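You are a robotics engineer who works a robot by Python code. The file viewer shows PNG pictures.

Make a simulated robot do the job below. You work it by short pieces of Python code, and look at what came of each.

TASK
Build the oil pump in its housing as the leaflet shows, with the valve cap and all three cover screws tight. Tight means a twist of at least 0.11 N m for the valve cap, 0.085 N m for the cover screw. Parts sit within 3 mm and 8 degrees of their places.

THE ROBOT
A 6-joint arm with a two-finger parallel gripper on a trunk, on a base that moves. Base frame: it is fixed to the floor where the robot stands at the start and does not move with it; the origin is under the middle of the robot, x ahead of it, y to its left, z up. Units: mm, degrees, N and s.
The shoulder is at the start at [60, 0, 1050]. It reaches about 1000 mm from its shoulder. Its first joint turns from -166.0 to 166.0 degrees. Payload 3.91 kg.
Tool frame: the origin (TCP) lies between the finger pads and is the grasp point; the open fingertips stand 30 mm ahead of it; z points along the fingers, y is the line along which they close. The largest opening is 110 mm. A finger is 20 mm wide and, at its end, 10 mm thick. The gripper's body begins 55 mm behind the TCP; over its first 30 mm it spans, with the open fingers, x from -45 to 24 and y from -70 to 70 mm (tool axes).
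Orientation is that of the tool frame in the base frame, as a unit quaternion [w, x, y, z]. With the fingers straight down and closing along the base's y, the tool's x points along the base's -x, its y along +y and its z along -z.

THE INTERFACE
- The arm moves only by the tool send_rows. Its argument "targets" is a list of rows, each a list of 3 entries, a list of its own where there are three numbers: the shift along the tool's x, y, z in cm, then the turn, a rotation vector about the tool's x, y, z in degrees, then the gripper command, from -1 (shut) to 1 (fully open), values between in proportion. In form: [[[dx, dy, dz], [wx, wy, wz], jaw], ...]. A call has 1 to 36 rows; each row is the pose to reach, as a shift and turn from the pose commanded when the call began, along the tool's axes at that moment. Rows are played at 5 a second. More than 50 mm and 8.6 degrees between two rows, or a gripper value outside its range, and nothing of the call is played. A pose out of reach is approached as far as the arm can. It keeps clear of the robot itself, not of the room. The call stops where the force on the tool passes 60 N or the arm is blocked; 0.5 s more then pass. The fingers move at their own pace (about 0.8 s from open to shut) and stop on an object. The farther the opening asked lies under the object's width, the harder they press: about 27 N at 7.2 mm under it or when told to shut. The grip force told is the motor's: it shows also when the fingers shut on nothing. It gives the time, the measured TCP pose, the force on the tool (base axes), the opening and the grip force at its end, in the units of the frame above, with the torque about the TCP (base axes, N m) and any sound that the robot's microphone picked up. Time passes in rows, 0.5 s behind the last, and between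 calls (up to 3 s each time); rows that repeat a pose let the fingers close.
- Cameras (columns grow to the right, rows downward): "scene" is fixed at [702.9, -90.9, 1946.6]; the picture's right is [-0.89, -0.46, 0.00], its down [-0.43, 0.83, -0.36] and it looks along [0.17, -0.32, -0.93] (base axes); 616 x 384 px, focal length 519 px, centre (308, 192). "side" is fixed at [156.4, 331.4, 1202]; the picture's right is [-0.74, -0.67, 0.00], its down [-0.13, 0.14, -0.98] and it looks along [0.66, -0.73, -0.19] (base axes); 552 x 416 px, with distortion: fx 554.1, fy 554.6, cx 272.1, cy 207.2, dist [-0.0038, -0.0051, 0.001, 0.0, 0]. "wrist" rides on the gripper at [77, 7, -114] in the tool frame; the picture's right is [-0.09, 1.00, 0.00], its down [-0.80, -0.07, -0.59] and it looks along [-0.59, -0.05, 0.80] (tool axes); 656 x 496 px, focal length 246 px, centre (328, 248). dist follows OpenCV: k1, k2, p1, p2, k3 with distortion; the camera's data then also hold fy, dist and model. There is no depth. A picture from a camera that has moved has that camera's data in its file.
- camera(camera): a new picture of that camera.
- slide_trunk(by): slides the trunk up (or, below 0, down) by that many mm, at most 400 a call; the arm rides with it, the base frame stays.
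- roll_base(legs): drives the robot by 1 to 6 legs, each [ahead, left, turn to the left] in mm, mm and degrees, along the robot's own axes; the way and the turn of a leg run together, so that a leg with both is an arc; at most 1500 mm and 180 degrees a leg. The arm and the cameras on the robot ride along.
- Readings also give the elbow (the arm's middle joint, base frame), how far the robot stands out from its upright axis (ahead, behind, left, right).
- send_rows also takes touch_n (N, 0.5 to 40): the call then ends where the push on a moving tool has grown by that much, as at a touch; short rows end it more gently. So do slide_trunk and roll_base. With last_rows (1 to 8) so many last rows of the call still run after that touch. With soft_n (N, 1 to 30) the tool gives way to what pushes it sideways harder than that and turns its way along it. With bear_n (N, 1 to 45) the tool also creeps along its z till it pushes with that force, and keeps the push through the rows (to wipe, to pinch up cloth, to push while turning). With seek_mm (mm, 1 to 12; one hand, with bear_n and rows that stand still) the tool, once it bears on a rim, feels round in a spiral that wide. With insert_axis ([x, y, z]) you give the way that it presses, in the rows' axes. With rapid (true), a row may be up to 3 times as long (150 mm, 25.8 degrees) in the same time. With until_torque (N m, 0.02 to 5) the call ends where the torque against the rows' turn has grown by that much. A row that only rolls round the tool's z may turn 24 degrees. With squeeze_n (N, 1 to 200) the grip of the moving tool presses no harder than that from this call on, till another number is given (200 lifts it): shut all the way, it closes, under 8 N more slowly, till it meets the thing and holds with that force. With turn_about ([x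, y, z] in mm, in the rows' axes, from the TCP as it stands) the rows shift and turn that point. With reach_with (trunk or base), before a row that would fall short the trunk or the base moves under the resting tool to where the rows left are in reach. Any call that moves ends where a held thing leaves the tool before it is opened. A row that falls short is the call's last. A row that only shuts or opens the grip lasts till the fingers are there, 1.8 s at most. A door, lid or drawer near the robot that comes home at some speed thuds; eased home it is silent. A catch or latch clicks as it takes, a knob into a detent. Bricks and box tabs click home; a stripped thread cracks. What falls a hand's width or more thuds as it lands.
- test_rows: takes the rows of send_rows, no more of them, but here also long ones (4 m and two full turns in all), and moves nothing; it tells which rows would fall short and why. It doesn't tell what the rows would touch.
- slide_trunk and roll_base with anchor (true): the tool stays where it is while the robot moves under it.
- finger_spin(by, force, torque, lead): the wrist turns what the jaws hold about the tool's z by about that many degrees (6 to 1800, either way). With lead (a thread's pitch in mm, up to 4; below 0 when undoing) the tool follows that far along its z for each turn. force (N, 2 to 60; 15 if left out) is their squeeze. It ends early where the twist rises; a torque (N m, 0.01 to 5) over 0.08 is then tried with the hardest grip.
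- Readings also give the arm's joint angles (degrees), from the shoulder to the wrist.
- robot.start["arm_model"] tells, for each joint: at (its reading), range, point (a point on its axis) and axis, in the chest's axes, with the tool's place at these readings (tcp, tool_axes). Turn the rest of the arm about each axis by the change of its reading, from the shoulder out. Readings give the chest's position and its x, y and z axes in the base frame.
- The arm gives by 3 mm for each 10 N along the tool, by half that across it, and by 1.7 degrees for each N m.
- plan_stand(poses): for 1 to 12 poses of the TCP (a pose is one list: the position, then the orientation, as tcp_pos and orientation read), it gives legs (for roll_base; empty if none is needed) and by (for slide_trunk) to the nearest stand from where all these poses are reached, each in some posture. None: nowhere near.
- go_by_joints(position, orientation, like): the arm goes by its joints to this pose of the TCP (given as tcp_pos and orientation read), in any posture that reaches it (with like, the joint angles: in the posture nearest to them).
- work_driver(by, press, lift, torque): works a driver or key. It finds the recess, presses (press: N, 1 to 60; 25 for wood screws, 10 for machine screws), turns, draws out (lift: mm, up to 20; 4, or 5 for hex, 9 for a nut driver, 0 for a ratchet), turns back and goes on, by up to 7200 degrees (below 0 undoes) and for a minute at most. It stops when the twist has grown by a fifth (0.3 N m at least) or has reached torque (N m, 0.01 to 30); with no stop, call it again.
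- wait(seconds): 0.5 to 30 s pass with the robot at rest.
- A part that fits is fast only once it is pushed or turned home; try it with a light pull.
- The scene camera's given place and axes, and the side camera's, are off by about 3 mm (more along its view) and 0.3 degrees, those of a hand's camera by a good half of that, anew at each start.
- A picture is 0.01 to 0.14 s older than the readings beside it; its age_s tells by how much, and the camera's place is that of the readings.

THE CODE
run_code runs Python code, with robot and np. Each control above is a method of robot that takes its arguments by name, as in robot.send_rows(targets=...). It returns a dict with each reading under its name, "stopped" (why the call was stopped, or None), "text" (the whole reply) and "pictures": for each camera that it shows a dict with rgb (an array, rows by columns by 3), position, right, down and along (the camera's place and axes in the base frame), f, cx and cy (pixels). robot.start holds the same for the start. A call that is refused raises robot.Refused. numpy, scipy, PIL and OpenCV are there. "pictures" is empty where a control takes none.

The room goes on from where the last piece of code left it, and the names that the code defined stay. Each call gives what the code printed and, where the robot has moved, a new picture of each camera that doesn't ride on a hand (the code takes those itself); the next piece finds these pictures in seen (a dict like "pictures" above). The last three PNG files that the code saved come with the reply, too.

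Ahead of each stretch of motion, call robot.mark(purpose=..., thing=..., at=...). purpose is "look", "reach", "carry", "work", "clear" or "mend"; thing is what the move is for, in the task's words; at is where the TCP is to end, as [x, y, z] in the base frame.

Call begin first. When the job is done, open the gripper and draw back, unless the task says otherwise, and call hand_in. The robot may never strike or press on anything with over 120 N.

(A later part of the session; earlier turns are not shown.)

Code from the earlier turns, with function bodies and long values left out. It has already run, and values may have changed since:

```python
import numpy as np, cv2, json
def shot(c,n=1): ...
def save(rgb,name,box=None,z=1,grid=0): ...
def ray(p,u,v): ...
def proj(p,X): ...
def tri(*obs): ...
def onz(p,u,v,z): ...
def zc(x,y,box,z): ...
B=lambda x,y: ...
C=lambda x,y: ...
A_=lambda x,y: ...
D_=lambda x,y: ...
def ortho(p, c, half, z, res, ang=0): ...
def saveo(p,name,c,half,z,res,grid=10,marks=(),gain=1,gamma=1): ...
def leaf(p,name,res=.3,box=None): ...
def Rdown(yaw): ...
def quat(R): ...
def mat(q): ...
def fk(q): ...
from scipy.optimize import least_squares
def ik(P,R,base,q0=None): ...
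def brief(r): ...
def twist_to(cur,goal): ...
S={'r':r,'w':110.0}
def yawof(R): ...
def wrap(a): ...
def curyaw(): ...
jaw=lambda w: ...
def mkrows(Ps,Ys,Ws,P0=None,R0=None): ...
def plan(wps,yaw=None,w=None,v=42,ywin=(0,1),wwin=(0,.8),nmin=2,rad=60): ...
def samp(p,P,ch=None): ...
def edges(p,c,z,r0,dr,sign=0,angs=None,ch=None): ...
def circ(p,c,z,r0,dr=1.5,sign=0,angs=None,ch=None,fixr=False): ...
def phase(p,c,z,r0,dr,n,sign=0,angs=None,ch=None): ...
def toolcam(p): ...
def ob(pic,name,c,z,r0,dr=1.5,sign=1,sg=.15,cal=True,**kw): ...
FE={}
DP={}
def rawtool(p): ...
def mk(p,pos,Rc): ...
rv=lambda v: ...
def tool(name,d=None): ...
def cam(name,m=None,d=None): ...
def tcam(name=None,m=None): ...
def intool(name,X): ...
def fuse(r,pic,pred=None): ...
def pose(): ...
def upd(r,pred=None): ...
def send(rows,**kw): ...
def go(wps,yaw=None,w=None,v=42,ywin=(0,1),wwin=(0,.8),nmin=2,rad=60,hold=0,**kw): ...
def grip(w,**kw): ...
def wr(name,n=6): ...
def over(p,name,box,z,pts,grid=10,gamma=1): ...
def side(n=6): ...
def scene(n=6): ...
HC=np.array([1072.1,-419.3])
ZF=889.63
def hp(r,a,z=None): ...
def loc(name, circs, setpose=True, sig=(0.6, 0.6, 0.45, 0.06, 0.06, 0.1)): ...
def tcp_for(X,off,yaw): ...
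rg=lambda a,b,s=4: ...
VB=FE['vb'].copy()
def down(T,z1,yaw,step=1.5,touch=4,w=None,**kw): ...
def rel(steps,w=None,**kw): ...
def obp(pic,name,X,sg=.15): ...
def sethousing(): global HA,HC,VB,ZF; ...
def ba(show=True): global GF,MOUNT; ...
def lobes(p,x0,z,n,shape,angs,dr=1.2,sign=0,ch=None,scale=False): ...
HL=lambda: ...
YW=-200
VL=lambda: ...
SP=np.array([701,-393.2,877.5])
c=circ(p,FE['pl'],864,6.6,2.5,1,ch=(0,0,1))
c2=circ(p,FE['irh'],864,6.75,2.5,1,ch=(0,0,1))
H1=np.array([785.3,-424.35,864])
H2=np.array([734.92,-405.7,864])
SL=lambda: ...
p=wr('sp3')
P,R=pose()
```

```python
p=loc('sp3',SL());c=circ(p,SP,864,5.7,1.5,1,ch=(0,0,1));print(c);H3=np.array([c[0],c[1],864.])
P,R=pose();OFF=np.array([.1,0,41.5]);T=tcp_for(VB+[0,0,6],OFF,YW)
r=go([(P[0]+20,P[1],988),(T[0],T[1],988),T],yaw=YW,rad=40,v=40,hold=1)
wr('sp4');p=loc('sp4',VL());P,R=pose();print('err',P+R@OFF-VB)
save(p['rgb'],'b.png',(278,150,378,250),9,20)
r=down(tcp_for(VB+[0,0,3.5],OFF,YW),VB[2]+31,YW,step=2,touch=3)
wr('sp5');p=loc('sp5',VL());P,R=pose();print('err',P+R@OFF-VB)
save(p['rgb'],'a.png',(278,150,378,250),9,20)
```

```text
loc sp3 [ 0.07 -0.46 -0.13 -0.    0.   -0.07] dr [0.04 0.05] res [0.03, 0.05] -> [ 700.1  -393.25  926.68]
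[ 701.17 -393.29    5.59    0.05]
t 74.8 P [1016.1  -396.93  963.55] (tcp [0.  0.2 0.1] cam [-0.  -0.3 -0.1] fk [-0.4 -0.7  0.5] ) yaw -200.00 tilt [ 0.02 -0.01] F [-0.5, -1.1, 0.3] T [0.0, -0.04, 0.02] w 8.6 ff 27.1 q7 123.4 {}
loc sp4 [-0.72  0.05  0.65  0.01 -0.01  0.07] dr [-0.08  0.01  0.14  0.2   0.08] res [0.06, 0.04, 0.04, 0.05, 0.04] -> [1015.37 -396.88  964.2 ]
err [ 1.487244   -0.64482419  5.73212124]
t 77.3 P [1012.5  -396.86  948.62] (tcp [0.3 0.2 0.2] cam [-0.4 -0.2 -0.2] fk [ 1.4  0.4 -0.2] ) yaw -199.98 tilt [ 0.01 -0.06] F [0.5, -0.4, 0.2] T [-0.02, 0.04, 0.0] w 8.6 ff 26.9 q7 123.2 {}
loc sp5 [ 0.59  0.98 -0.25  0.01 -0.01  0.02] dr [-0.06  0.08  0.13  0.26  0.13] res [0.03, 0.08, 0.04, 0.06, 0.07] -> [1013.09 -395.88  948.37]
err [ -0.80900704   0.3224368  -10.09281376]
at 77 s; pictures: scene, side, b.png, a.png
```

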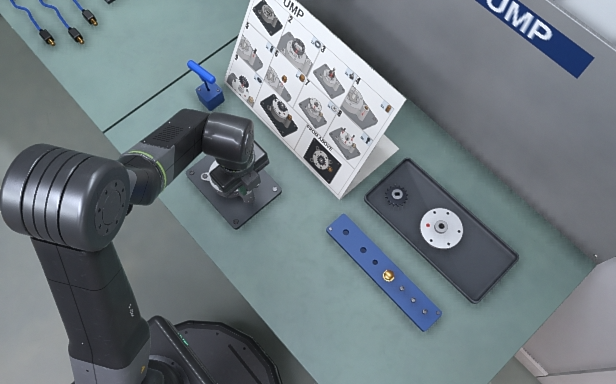

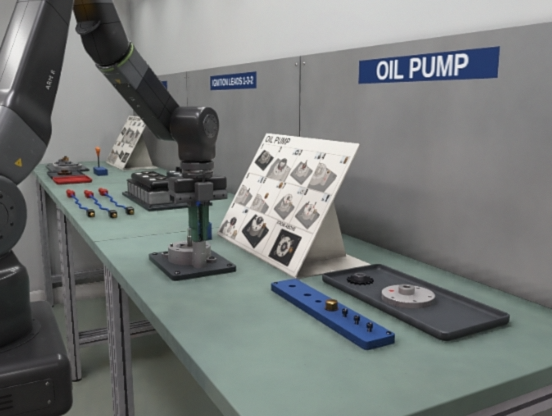

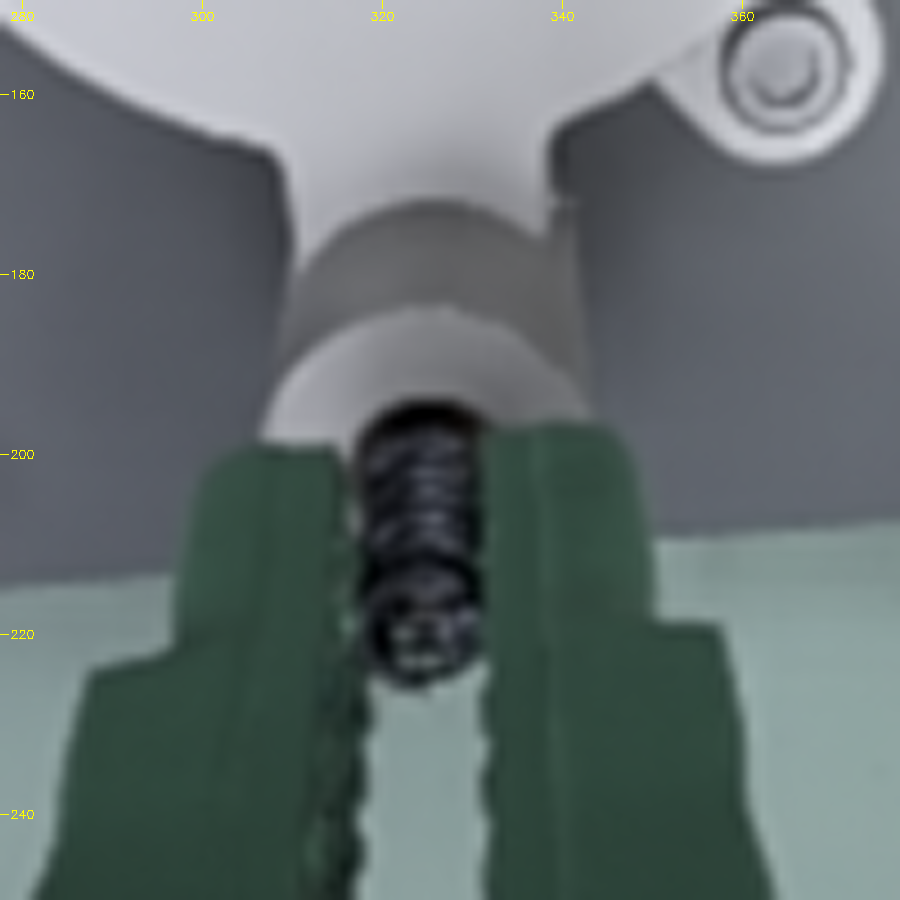

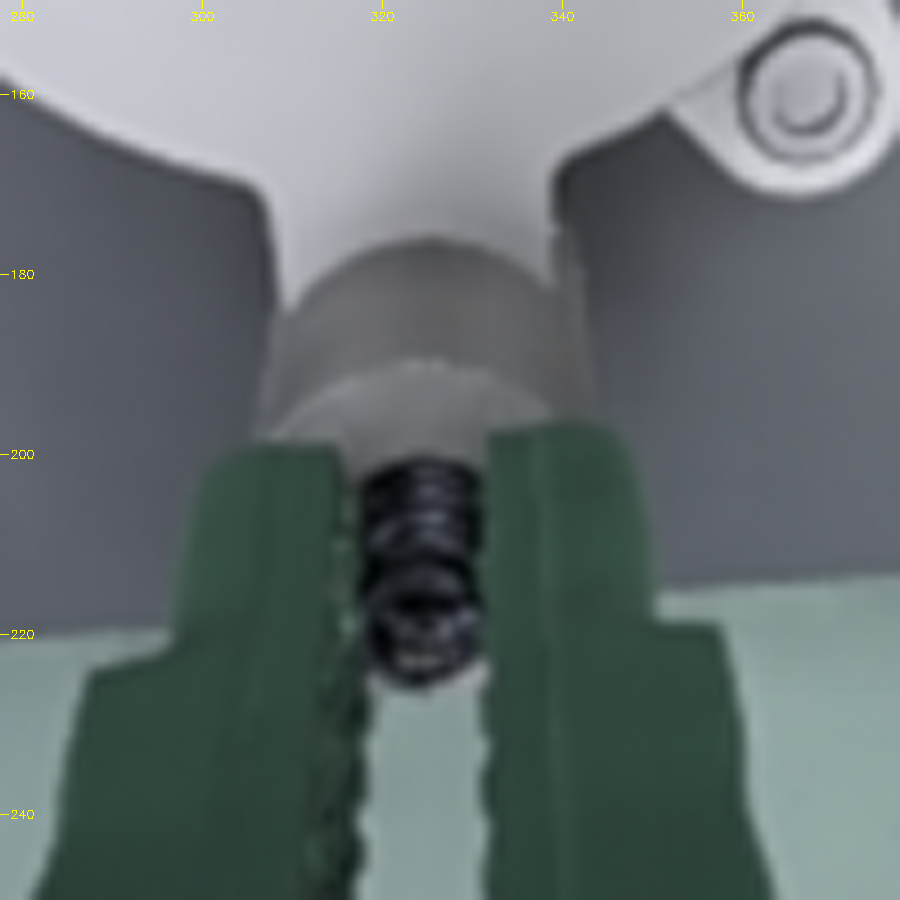

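```python
P,R=pose();robot.mark(purpose='clear',thing='valve spring',at=[float(P[0]),float(P[1]),975])
r=grip(17)
p=wr('sp6');save(255*(p['rgb']/255)**.6,'a.png',(298,180,358,240),14,10)
save(side()['rgb'],'c.png',(170,205,225,260),14,10)
def hexfit(p,x0,z,af=None,angs=None,ch=(1,0,-.5),dr=1.5,sign=-1):
    x=np.array([*x0,9.5]);angs=np.arange(0,360,3) if angs is None else np.array(angs)
    prof=lambda a,x:x[3]/np.cos(np.radians((np.degrees(a)-x[2]+30)%60-30))
    for it in range(3):
        A,R,g=edges(p,x[:2],z,prof(np.radians(angs),x),dr,sign,angs,ch);Q=x[:2]+R[:,None]*np.c_[np.cos(A),np.sin(A)]
        def f(x):
            d=Q-x[:2];return np.r_[np.hypot(*d.T)-prof(np.arctan2(d[:,1],d[:,0]),x),0 if af is None else 100*(x[3]-af/2)]
        o=least_squares(f,x,loss='soft_l1',f_scale=.15);x=o.x
    return np.r_[x,np.median(abs(o.fun))].round(2)
for z in (876,877,878,879): print(z,hexfit(cam('sp1'),(664,-379.5,40),z),circ(cam('W1'),(664,-379.5),z,10.2,2,-1,angs=rg(170,330),ch=(1,0,-.5),fixr=True))
print('flange',circ(cam('sp1'),(664,-379.5),865.5,11.5,2,-1,angs=rg(-100,60),ch=(1,0,-.5)))
```

```text
t 78.1 P [1013.04 -396.23  948.38] (tcp [-0.1 -0.9  0. ] cam [ 0.   0.3 -0. ] fk [-0.  -0.  -1.5] ) yaw -199.99 tilt [-0.01  0.01] F [-0.2, 0.3, -0.4] T [-0.02, 0.01, -0.01] w 16.7 ff 0.0 q7 123.2 {'mean force': [0.0, 0.02, 0.31]}
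876 [ 663.03 -379.06   39.63    9.74    0.1 ] [ 663.45 -379.15   10.2     0.25]
877 [ 663.71 -379.36   39.6     9.68    0.1 ] [ 663.92 -378.59   10.2     0.23]
878 [ 664.39 -379.67   39.63    9.62    0.1 ] [ 664.38 -378.01   10.2     0.22]
879 [ 665.06 -379.98   39.6     9.55    0.1 ] [ 664.83 -377.45   10.2     0.2 ]
flange [ 663.31 -379.14   11.61    0.09]
at 78 s; pictures: scene, side, a.png, c.png
```

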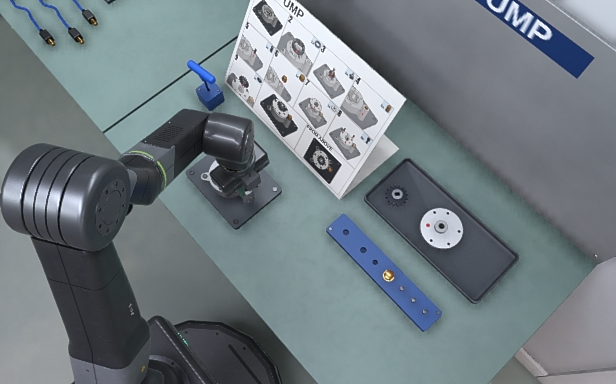

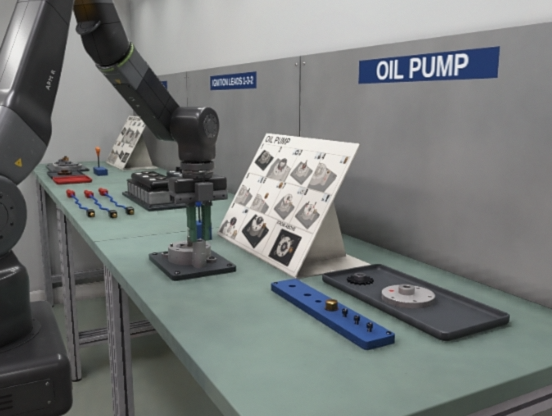

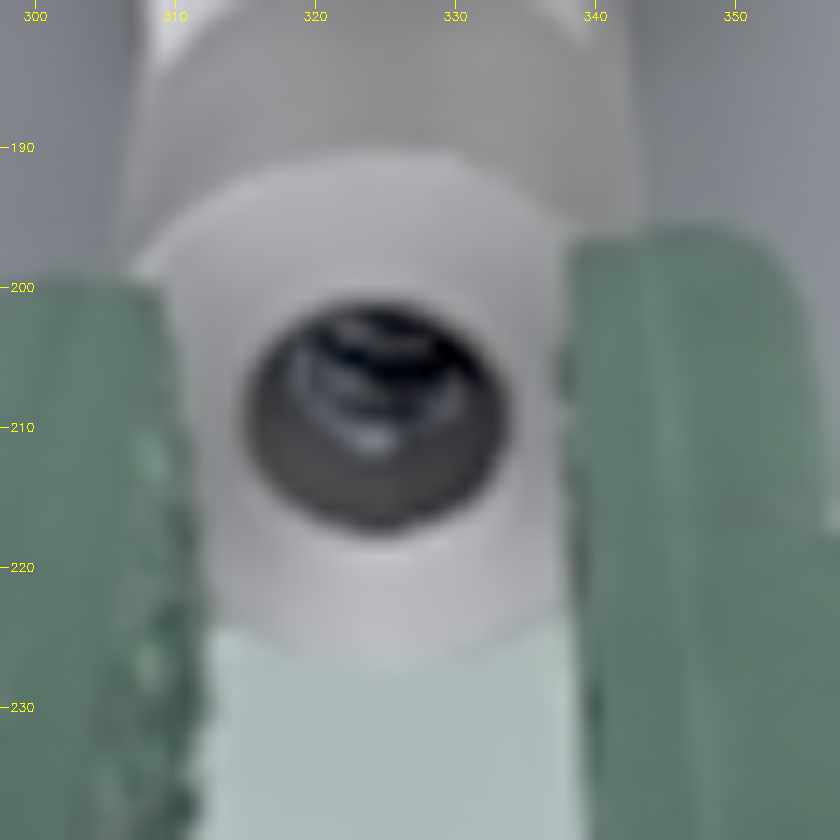

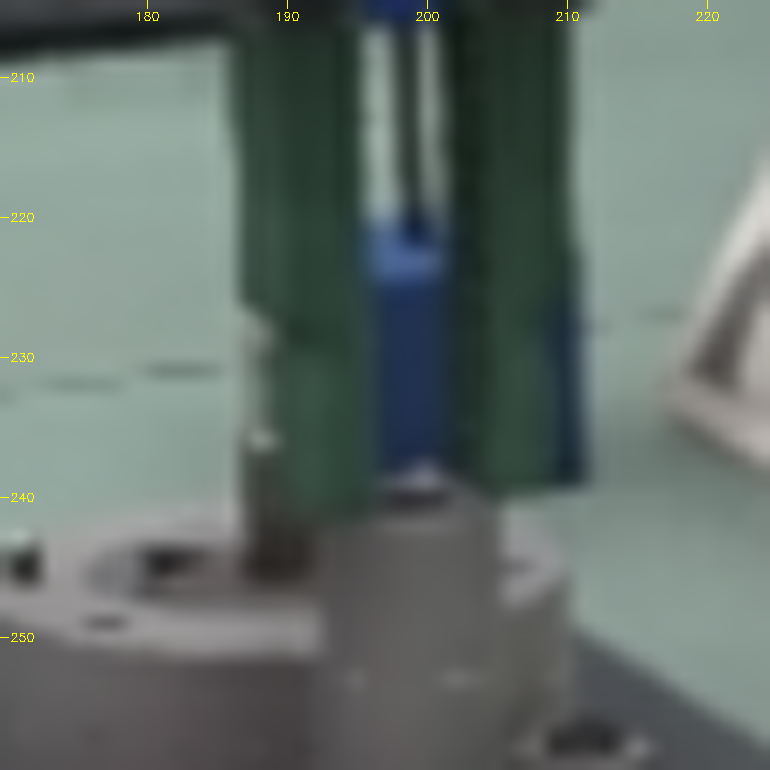

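```python
CP=np.array([663.6,-379.3,877]);YW=-50.4;robot.mark(purpose='reach',thing='valve cap',at=[663.6,-379.3,897])
P,R=pose()
r=go([(P[0],P[1],988),(CP[0],CP[1],975),(CP[0],CP[1],918)],yaw=YW,w=36,ywin=(.03,.97),wwin=(.1,.6),rad=35,hold=1)
p=wr('cp1');save(p['rgb'],'a.png',(168,60,488,290),4,20)
saveo(p,'b.png',(670,-380),(125,60),864,.18,10,marks=[(*H1[:2],6.8),(*H2[:2],6.7),(*H3[:2],5.6)])
for z in (876,877,878): print(z,hexfit(p,(664,-379.5,40),z,dr=2))
```

```text
t 83.6 P [ 662.78 -377.62  917.  ] (tcp [-0.7 -0.6 -0.5] cam [0.9 0.8 0.7] fk [ 0.8 -0.3 -0.5] ) yaw -50.57 tilt [-0.1 -0. ] F [0.0, -0.2, 1.0] T [0.03, 0.01, -0.04] w 36.5 ff 0.1 q7 -67.7 {}
876 [ 663.38 -379.18   40.64    9.64    0.19]
877 [ 663.11 -378.75   40.65    9.58    0.2 ]
878 [ 662.84 -378.32   40.65    9.51    0.2 ]
at 84 s; pictures: scene, side, a.png, b.png
```

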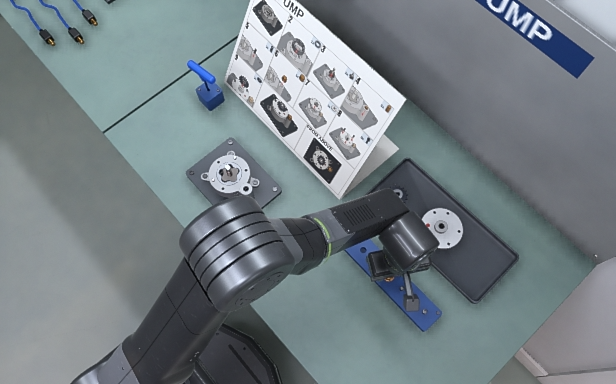

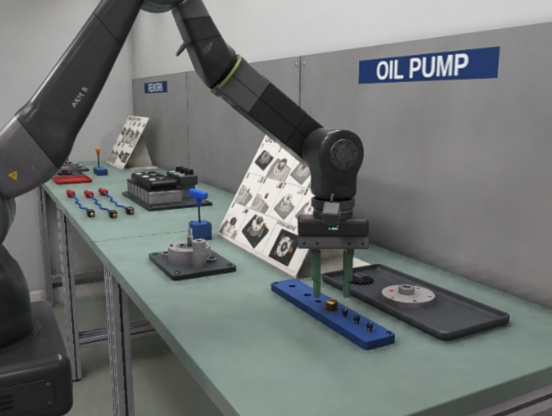

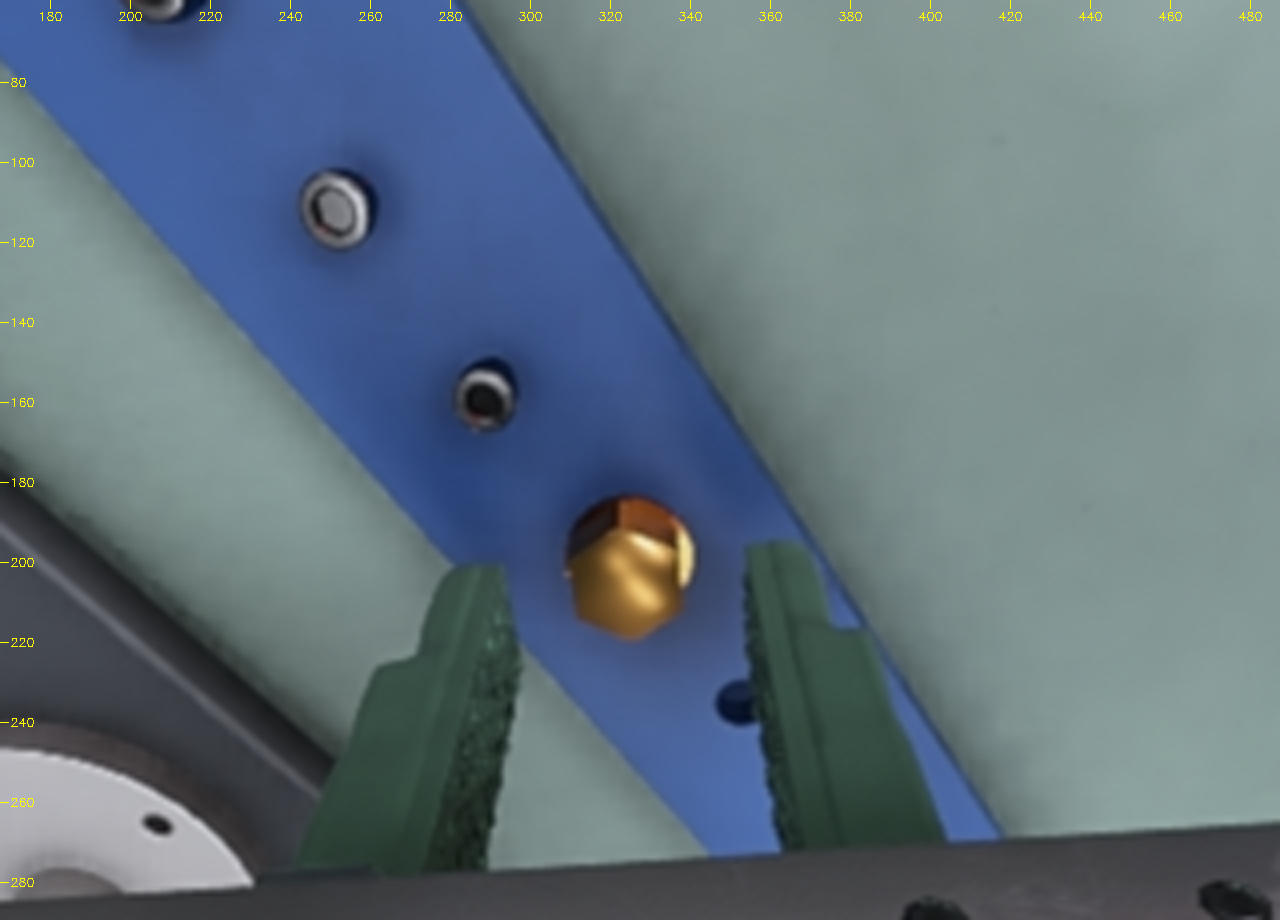

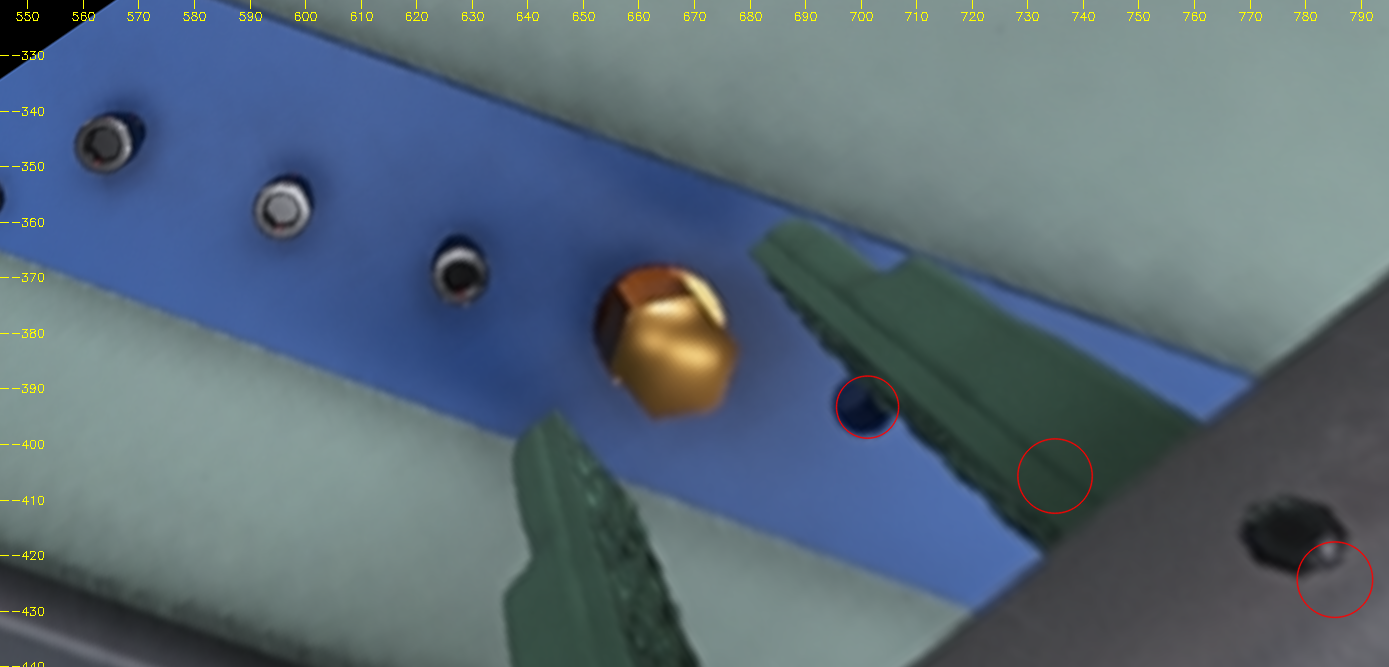

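```python
DP['cp1']=np.array([.47,-.57,0,0,0,0]);S['pose']=tool('cp1');p=cam('cp1')
for g in [(627.7,-369.5),(595.8,-357.8),(563.7,-346)]:
    u=proj(cam('cp1',None,np.zeros(6)),(*g,864));X=onz(p,*u,876);print(circ(p,X,876,4.3,1.2,-1,ch=(1,0,-.3)))
YW=-50;r=go([(CP[0],CP[1],908),(CP[0],CP[1],897)],yaw=YW,w=27,v=8,wwin=(0,.6),hold=1)
p=wr('cp2');t=tcam('cp2');zt=pose()[0][2]-877;print(zt,hexfit(t,(0,0,30),zt,dr=1.5))
save(np.hstack([saveo(t,None,(2,0),(18,16),z,.06,5,marks=[(0,0,r_)],gamma=.7) for z,r_ in ((zt,11),(zt+11.5,11.5))]),'b.png')
```

```text
[ 627.78 -365.86    4.25    0.09]
[ 598.15 -355.2     4.41    0.05]
[ 568.44 -344.1     4.48    0.06]
t 84.7 P [ 663.97 -378.82  896.73] (tcp [ 0.4  0.  -0. ] cam [ 0.2  1.  -0.5] fk [ 0.2  0.4 -0.1] ) yaw -50.05 tilt [ 0.11 -0.19] F [0.1, 0.5, 0.3] T [-0.03, 0.03, 0.0] w 27.3 ff 0.1 q7 -68.6 {}
19.729006234481176 [ 0.74 -0.55 31.28  9.48  0.21]
at 85 s; pictures: scene, side, b.png
```

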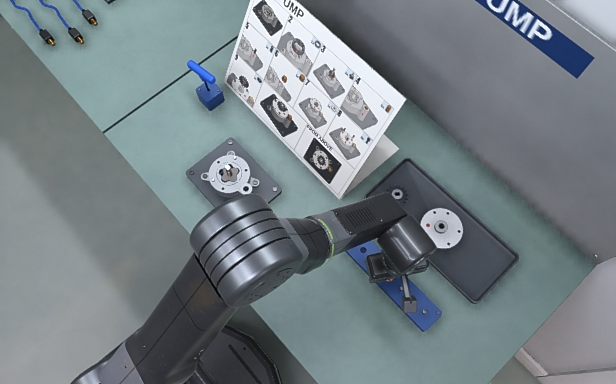

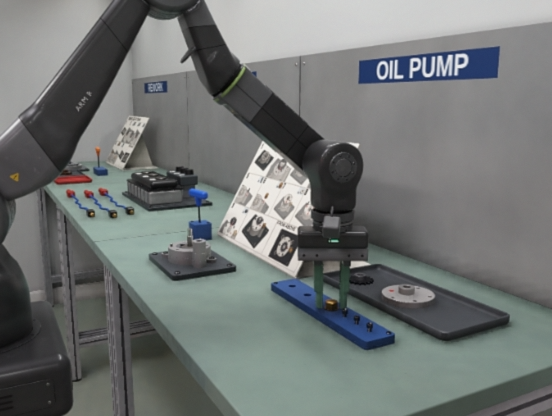

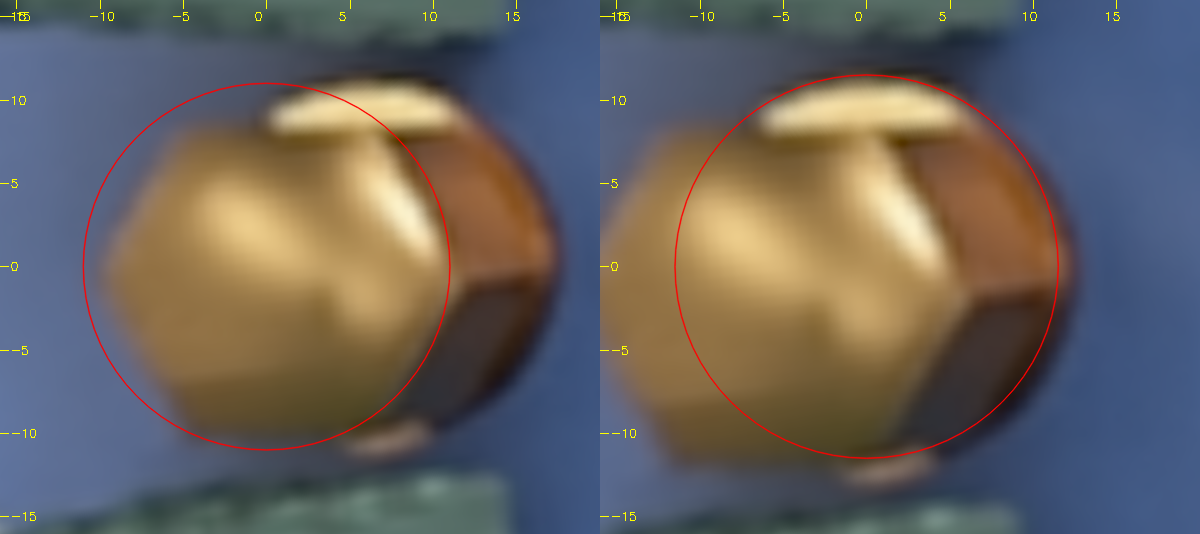

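```python
r=send([[[.07,-.06,0],[0,0,0],jaw(27)],[[.07,-.06,0],[0,0,0],-1]])
robot.mark(purpose='carry',thing='valve cap',at=[float(VB[0]),float(VB[1]),955])
P,R=pose();r=go(P+[0,0,28],v=10)
p=wr('cp3');t=tcam('cp3');print(zt,hexfit(t,(0,0,30),zt,dr=1.5,angs=rg(-55,56,3)+rg(125,236,3)))
save(np.hstack([saveo(t,None,(2,0),(18,16),z,.06,5,marks=[(0,0,r_)],gamma=.7) for z,r_ in ((zt,11),(zt+13,11.5))]),'b.png')
P,R=pose();over(side(),'c.png',(305,255,360,320),14,[P+R@np.array([0,0,z]) for z in (30,35,40,45)])
```

```text
t 85.6 P [ 662.69 -378.7   896.96] (tcp [-0.7  0.2  0.6] cam [-0.  -0.3 -0.2] fk [ 0.1 -0.3  0.6] ) yaw -50.08 tilt [ 0.15 -0.25] F [-0.5, 0.1, 0.0] T [0.0, -0.02, 0.01] w 20.6 ff 27.6 q7 -68.7 {}
t 87.1 P [ 663.06 -380.51  925.7 ] (tcp [-0.1 -0.2  0.1] cam [ 0.1  0.2 -0.1] fk [0.3 0.4 0.4] ) yaw -50.04 tilt [-0.09  0.2 ] F [0.1, 0.8, -0.6] T [0.01, 0.02, 0.0] w 20.6 ff 26.6 q7 -68.2 {}
19.729006234481176 [-0.    0.32 26.99  9.25  0.2 ]
at 87 s; pictures: scene, side, b.png, c.png
```

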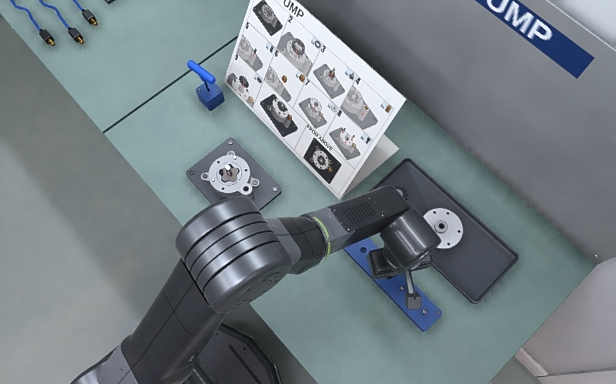

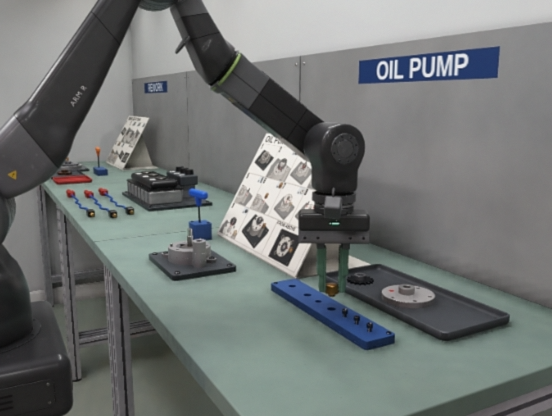

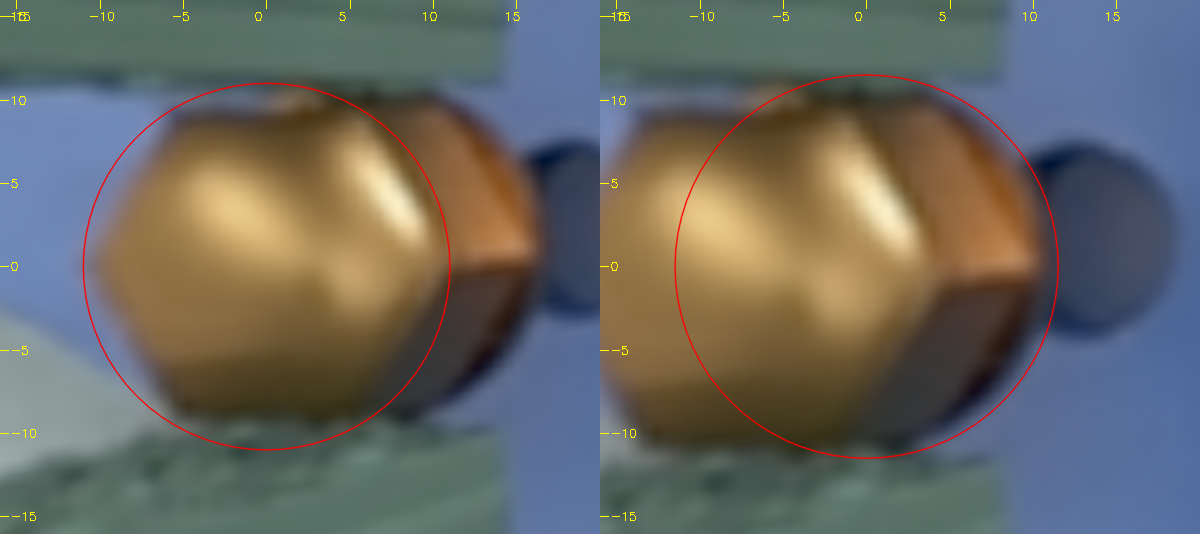

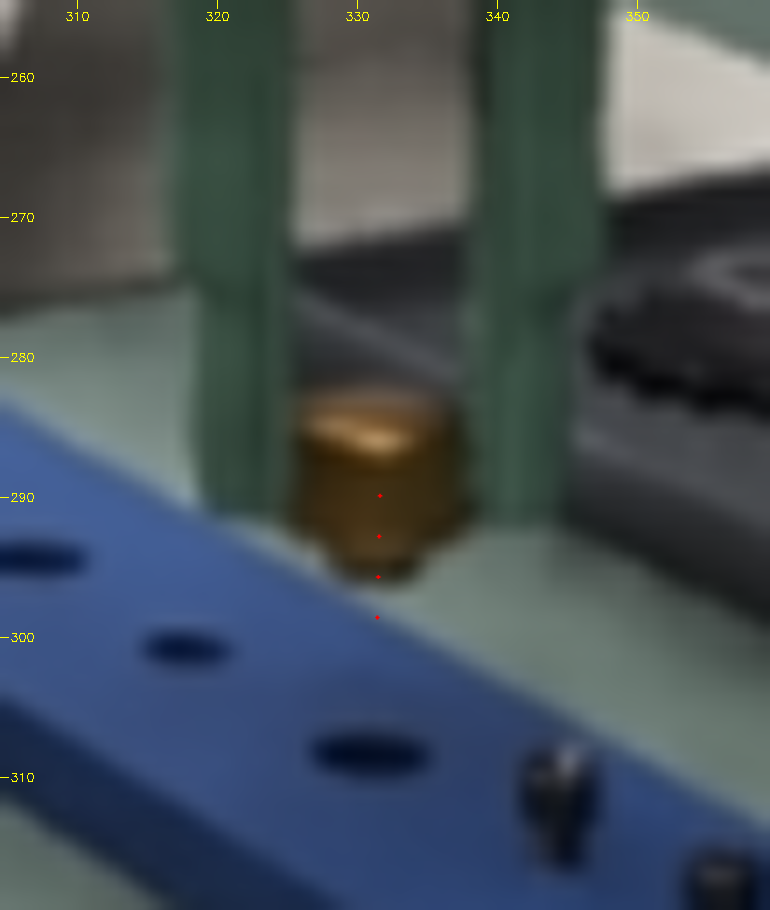

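```python
P,R=pose();YW=83;OFF=np.array([0,0,38.5]);T=tcp_for(VB+[0,0,10],OFF,YW)
r=go([(P[0]+20,P[1],988),(T[0],T[1],988),T],yaw=YW,ywin=(.03,.95),rad=40,v=40,hold=1)
p=wr('cp4');save(p['rgb'],'a.png',(250,110,490,290),5,20)
saveo(p,'b.png',(1055,-412),(65,55),ZF,.12,10,marks=[(*HC,45.85)]+[(*FE[k][:2],3) for k in ('h1','h2','h3')])
P,R=pose();over(side(),'c.png',(170,205,225,260),14,[P+R@np.array([0,0,z]) for z in (30,35,40)]+[VB])
```

```text
t 92.4 P [1014.62 -394.46  965.91] (tcp [-0.4  0.3 -0.2] cam [ 0.5 -0.3  0.3] fk [-1.4 -0.5 -0.2] ) yaw 83.08 tilt [ 0.07 -0.14] F [-0.4, 0.3, 0.0] T [-0.07, 0.0, 0.01] w 20.6 ff 27.3 q7 -159.8 {}
at 92 s; pictures: scene, side, a.png, b.png, c.png
```

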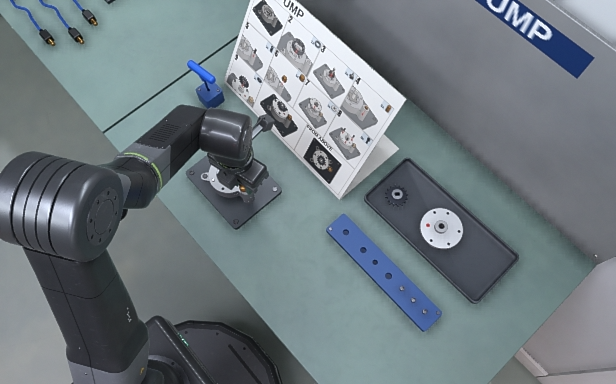

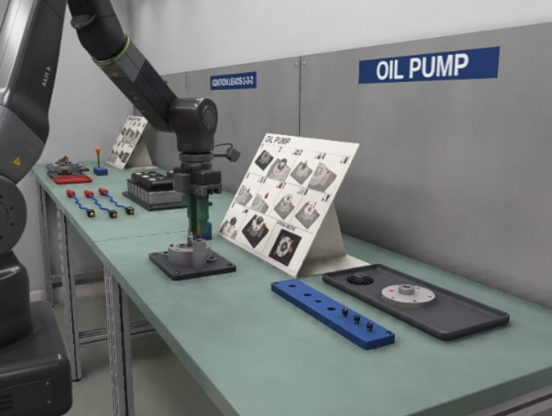

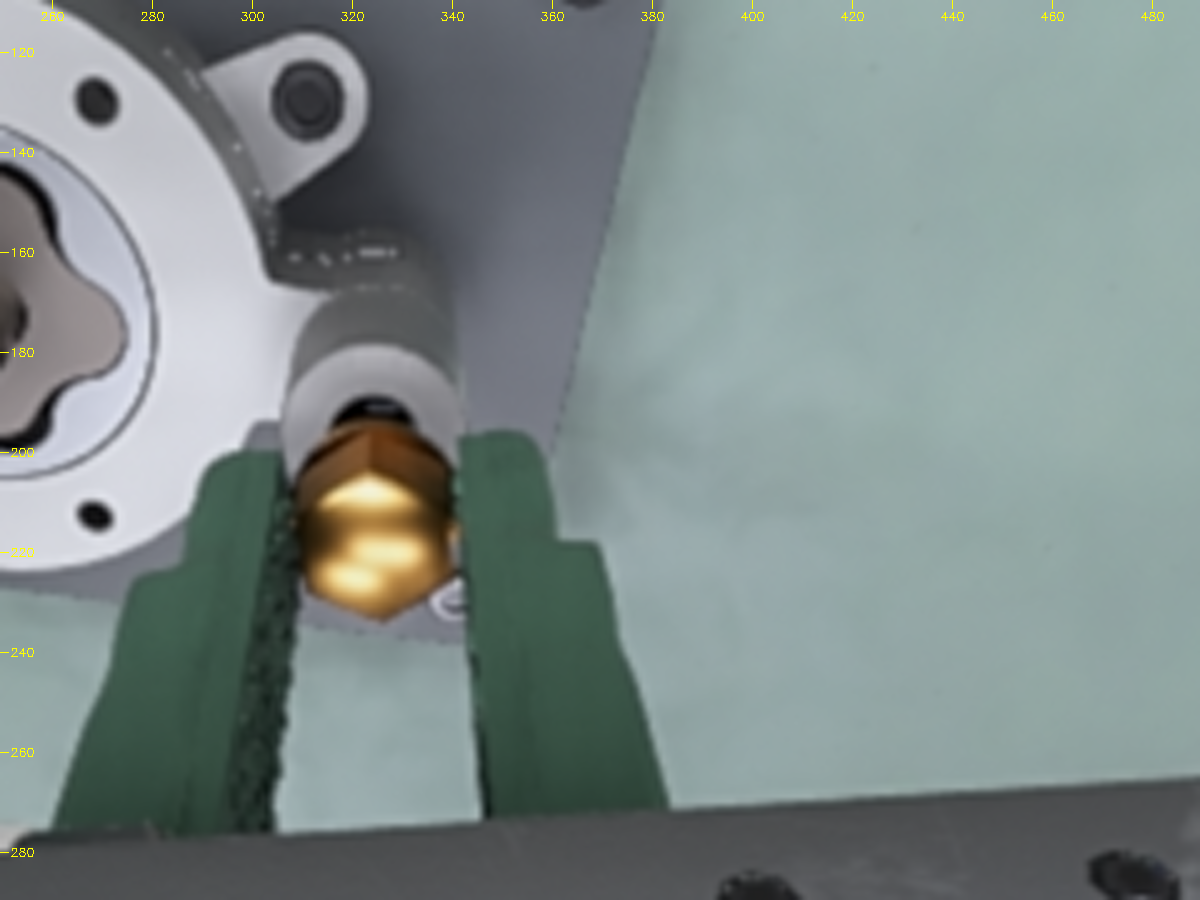

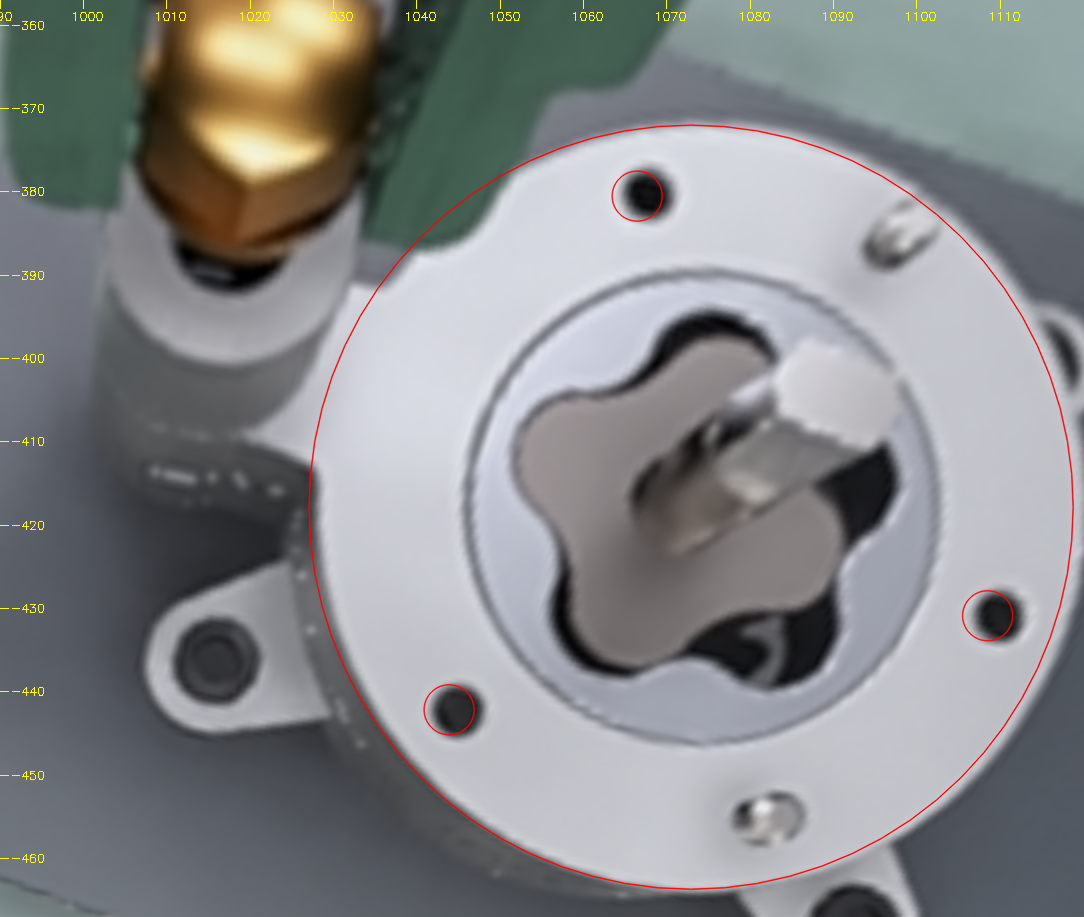

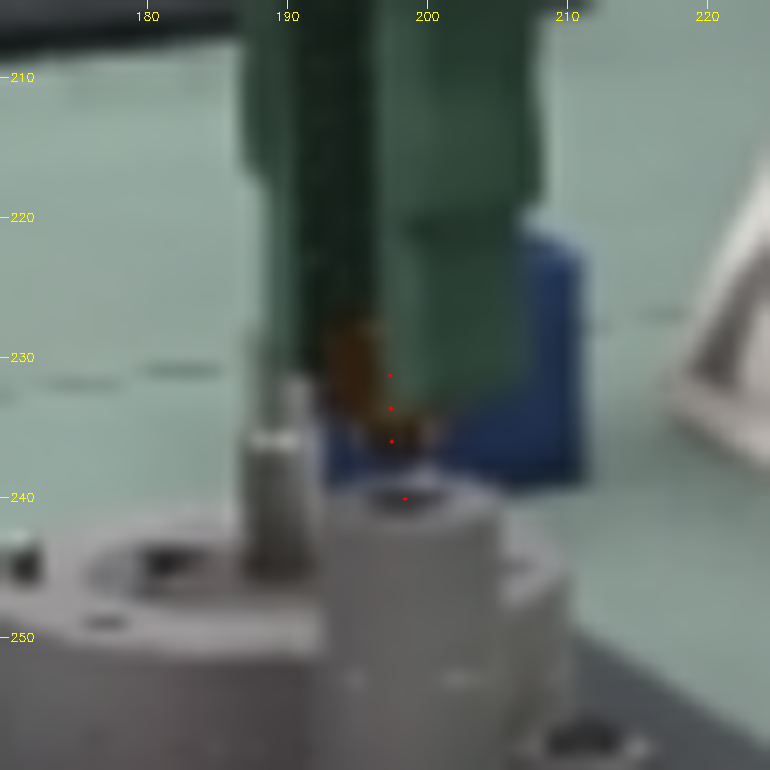

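```python
for k in ['h1','h2','h3']: ob('cp4',k,FE[k]+[1,0,0],ZF,3,1.8,sg=.1)
ob('cp4','pk',HC+[1,0],ZF,45.9,2,-1,sg=.08,angs=rg(-55,10)+rg(55,125)+rg(185,270))
ob('cp4','vb',VB+[1,0,0],VB[2],13.4,2,-1,sg=.15,angs=rg(185,340),fixr=True)
ba(False);sethousing();print(DP['cp4'].round(2))
def locv(name,**kw):
    y=yawof(tool(name)[1])+180;q=cam(name);P,R=tool(name);w=S['r']['grip_width'];t=tcam()
    def vis(X):
        u,v=proj(q,X)
        if not(4<u<652 and 4<v<262): return False
        x=onz(t,u,v,30);return not(x[0]<15 and abs(x[1])<w/2+17+max(0,-x[0])*.45)
    def arc(c,r,angs): return [a for a in angs if vis(c+[r*np.cos(np.radians(a)),r*np.sin(np.radians(a)),0])]
    cs=[(hp(0,0),45.85,-1,arc(hp(0,0),45.85,rg(-150,-80)+rg(-45,15)+rg(60,135)),0),(VB,13.4,-1,[a for a in np.arange(y-50,y+51,5)],1)]+[(FE[k],3,1,rg(0,360,12),1) for k in('h1','h2','h3') if vis(FE[k])]
    return loc(name,[c for c in cs if len(c[3])>4],**kw)
p=locv('cp4');t=tcam('cp4');print(hexfit(t,(0,0,30),zt,dr=1.5,angs=rg(-55,56,3)+rg(125,236,3)))
OFF=np.array([0,0,40.3])
r=go(tcp_for(VB+[0,0,2.5],OFF,YW),yaw=YW,v=4,hold=1)
wr('cp5');p=locv('cp5');P,R=pose();print('err',P+R@OFF-VB)
r=down(tcp_for(VB+[0,0,1.5],OFF,YW),VB[2]+33,YW,step=1,touch=3)
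wr('cp6');p=locv('cp6');P,R=pose();print('err',P+R@OFF-VB)
save(p['rgb'],'a.png',(278,150,378,250),9,20)
over(side(),'c.png',(170,205,225,260),14,[P+R@np.array([0,0,z]) for z in (30,35,40)]+[VB])
```

```text
cp4 h1 [1067.8  -380.35    2.83    0.05]
cp4 h2 [1109.93 -431.08    2.9     0.05]
cp4 h3 [1044.98 -442.35    3.04    0.01]
cp4 pk [1074.27 -417.95   46.04    0.06]
cp4 vb [1014.69 -396.14   13.4     0.16]
cost 45.7 mount [-0.38  2.38  0.84  0.12 -0.14 -0.08] [0.26 0.25 0.44 0.06 0.07 0.06] [ 9.51 29.98  0.95  0.14  0.07]
housing [1073.02 -417.94] 892.05 [1014.06 -396.32  916.84] 159.87
[-0.56  0.25 -0.68  0.01  0.07  0.04]
loc cp4 [-0.64  0.24 -0.61 -0.02  0.03  0.04] dr [-0.02 -0.05 -0.18 -0.12  0.03] res [0.08, 0.11, 0.08, 0.08, 0.03] -> [1013.98 -394.22  965.29]
[ 0.47 -0.12 30.7   8.91  0.15]
t 93.1 P [1013.95 -396.75  959.92] (tcp [-0.1 -0.1  0.1] cam [-0.1 -0.9  0.6] fk [-1.9 -0.3  0.7] ) yaw 83.06 tilt [ 0.05 -0.09] F [0.2, -0.2, 0.5] T [-0.03, -0.01, 0.01] w 20.6 ff 26.5 q7 -160.0 {}
loc cp5 [-0.45  0.29  0.39 -0.02  0.    0.1 ] dr [-0.03  0.06 -0.17 -0.1   0.08] res [0.07, 0.12, 0.05, 0.05, 0.03] -> [1013.49 -396.47  960.3 ]
err [-0.53573228 -0.22155187  3.15989665]
t 94.7 P [1013.44 -396.61  955.92] (tcp [-0.1 -0.4  0.6] cam [ 0.2  0.5 -0.8] fk [-0.5 -1.4  1. ] ) yaw 82.72 tilt [-0.13  0.17] F [-0.3, 0.1, -0.9] T [0.01, -0.02, 0.04] w 20.6 ff 27.4 q7 -159.5 {'stopped': "stopped in row 5: the force on the tool changed by as much as was asked; the commanded pose now lies on the row's line, as far along as the tool got", 'stopped in row 5': "the force on the tool changed by as much as was asked; the commanded pose now lies on the row's line, as far along as the tool got"}
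loc cp6 [ 0.76 -0.26  0.1  -0.02  0.01  0.11] dr [-0.03 -0.1  -0.16 -0.07  0.06] res [0.07, 0.05, 0.06, 0.03, 0.01] -> [1014.2  -396.87  956.02]
err [ 0.03885505 -0.43743391 -1.1212641 ]
at 95 s; pictures: scene, side, a.png, c.png
```

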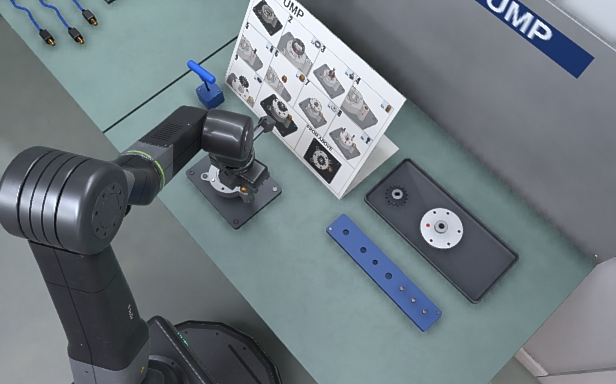

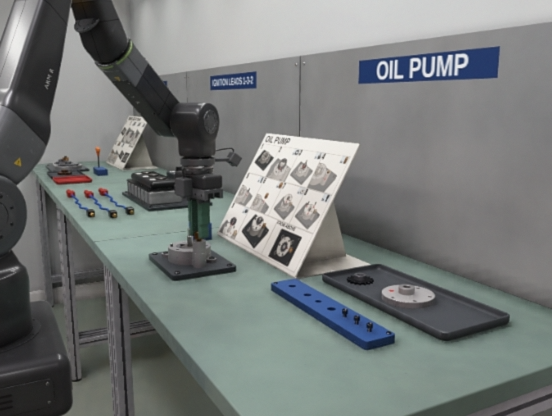

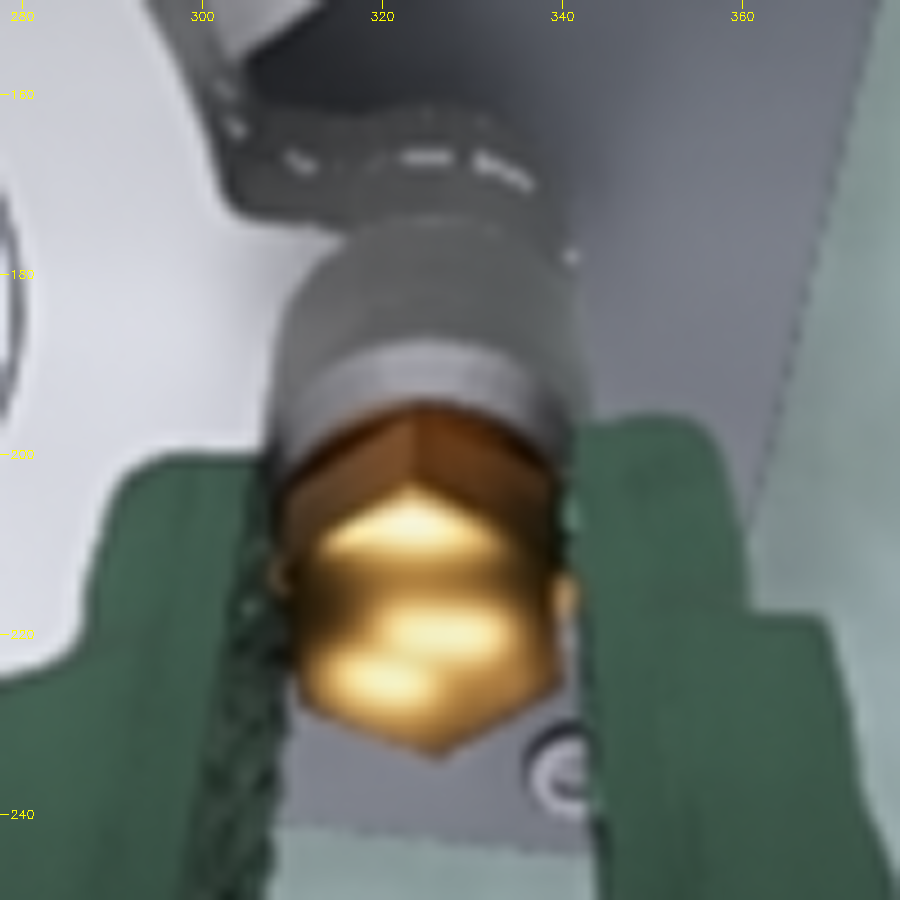

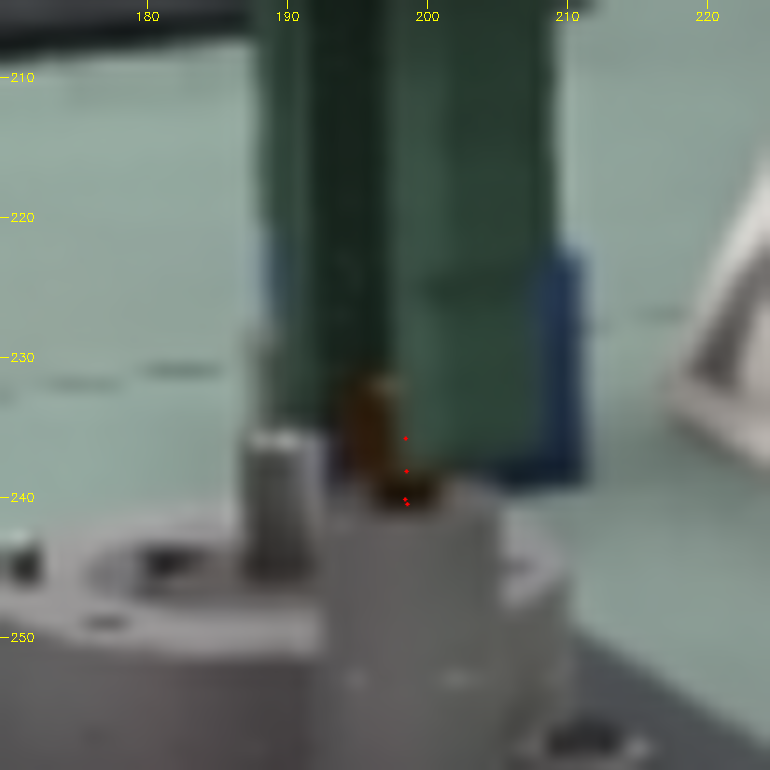

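```python
robot.mark(purpose='work',thing='valve cap',at=[float(VB[0]),float(VB[1]),949])
def rollrows(a,step,w,sh=(0,0,0),a0=0,dz=0):
    n=int(np.ceil(abs(a)/step));return [[[sh[0]/10,sh[1]/10,(sh[2]+dz*(i+1)/n)/10],[0,0,a0+a*(i+1)/n],jaw(w)] for i in range(n)]
sh=(-.5,0,.3)
r=send([[[-.05,0,.03],[0,0,0],-1]]+rollrows(320,16,0,sh),bear_n=3,until_torque=.12)
print(r['text'])
wr('cp7');p=locv('cp7');P,R=pose();print('err',P+R@OFF-VB)
t=tcam('cp7');print(hexfit(t,(0,0,30),zt,dr=1.5,angs=rg(-55,56,3)+rg(125,236,3)))
save(p['rgb'],'a.png',(278,150,378,250),9,20)
over(side(),'c.png',(170,205,225,260),14,[P+R@np.array([0,0,z]) for z in (30,35,40)]+[VB])
```

```text
t 99.4 P [1013.58 -396.8   954.88] (tcp [-0.2  0.3  0.5] cam [ 0.2 -0.4 -0.7] fk [-0.2 -0.4  0.2] ) yaw -237.63 tilt [-0.03  0.15] F [1.7, -2.7, 1.5] T [-0.12, -0.06, 0.02] w 20.6 ff 27.0 q7 160.8 {}
time_s: 99.4
tcp_pos: [1013.4, -396.5, 955.4]
orientation: [-0.001, 0.876, -0.482, -0.001]
contact_force: [1.7, -2.7, 1.5]
ft_torque: [-0.12, -0.06, 0.02]
grip_width: 20.6
finger_force: 27.0
joint angles: [-34.1, 35.2, 0.0, 94.8, 0.1, 50.1, 160.8]
elbow: [1021.4, -144.2, 1428.7]
joints allow a turn about the tool's z of: [10.0, -330.0]
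trunk travel left (down, up): [-465.0, 75.0]
robot x, y, heading: [996.8, 113.9, -111.1]
stands out: [547.0, 280.0, 311.0, 280.0]
chest position: [994.7, 111.7, 1050.0]
chest axes: [[-0.3561, -0.9344, -0.0009], [0.9344, -0.3561, -0.001], [0.0006, -0.0012, 1.0]]
loc cp7 [ 0.85  0.14 -0.01 -0.04 -0.02  0.19] dr [-0.08  0.55  0.    0.1   0.16] res [0.07, 0.1, 0.08, 0.04, 0.05] -> [1014.43 -396.66  954.87]
err [ 0.36376564 -0.25475636 -2.27821288]
[ 0.3   0.79 30.19  8.83  0.22]
at 99 s; pictures: scene, side, a.png, c.png
```

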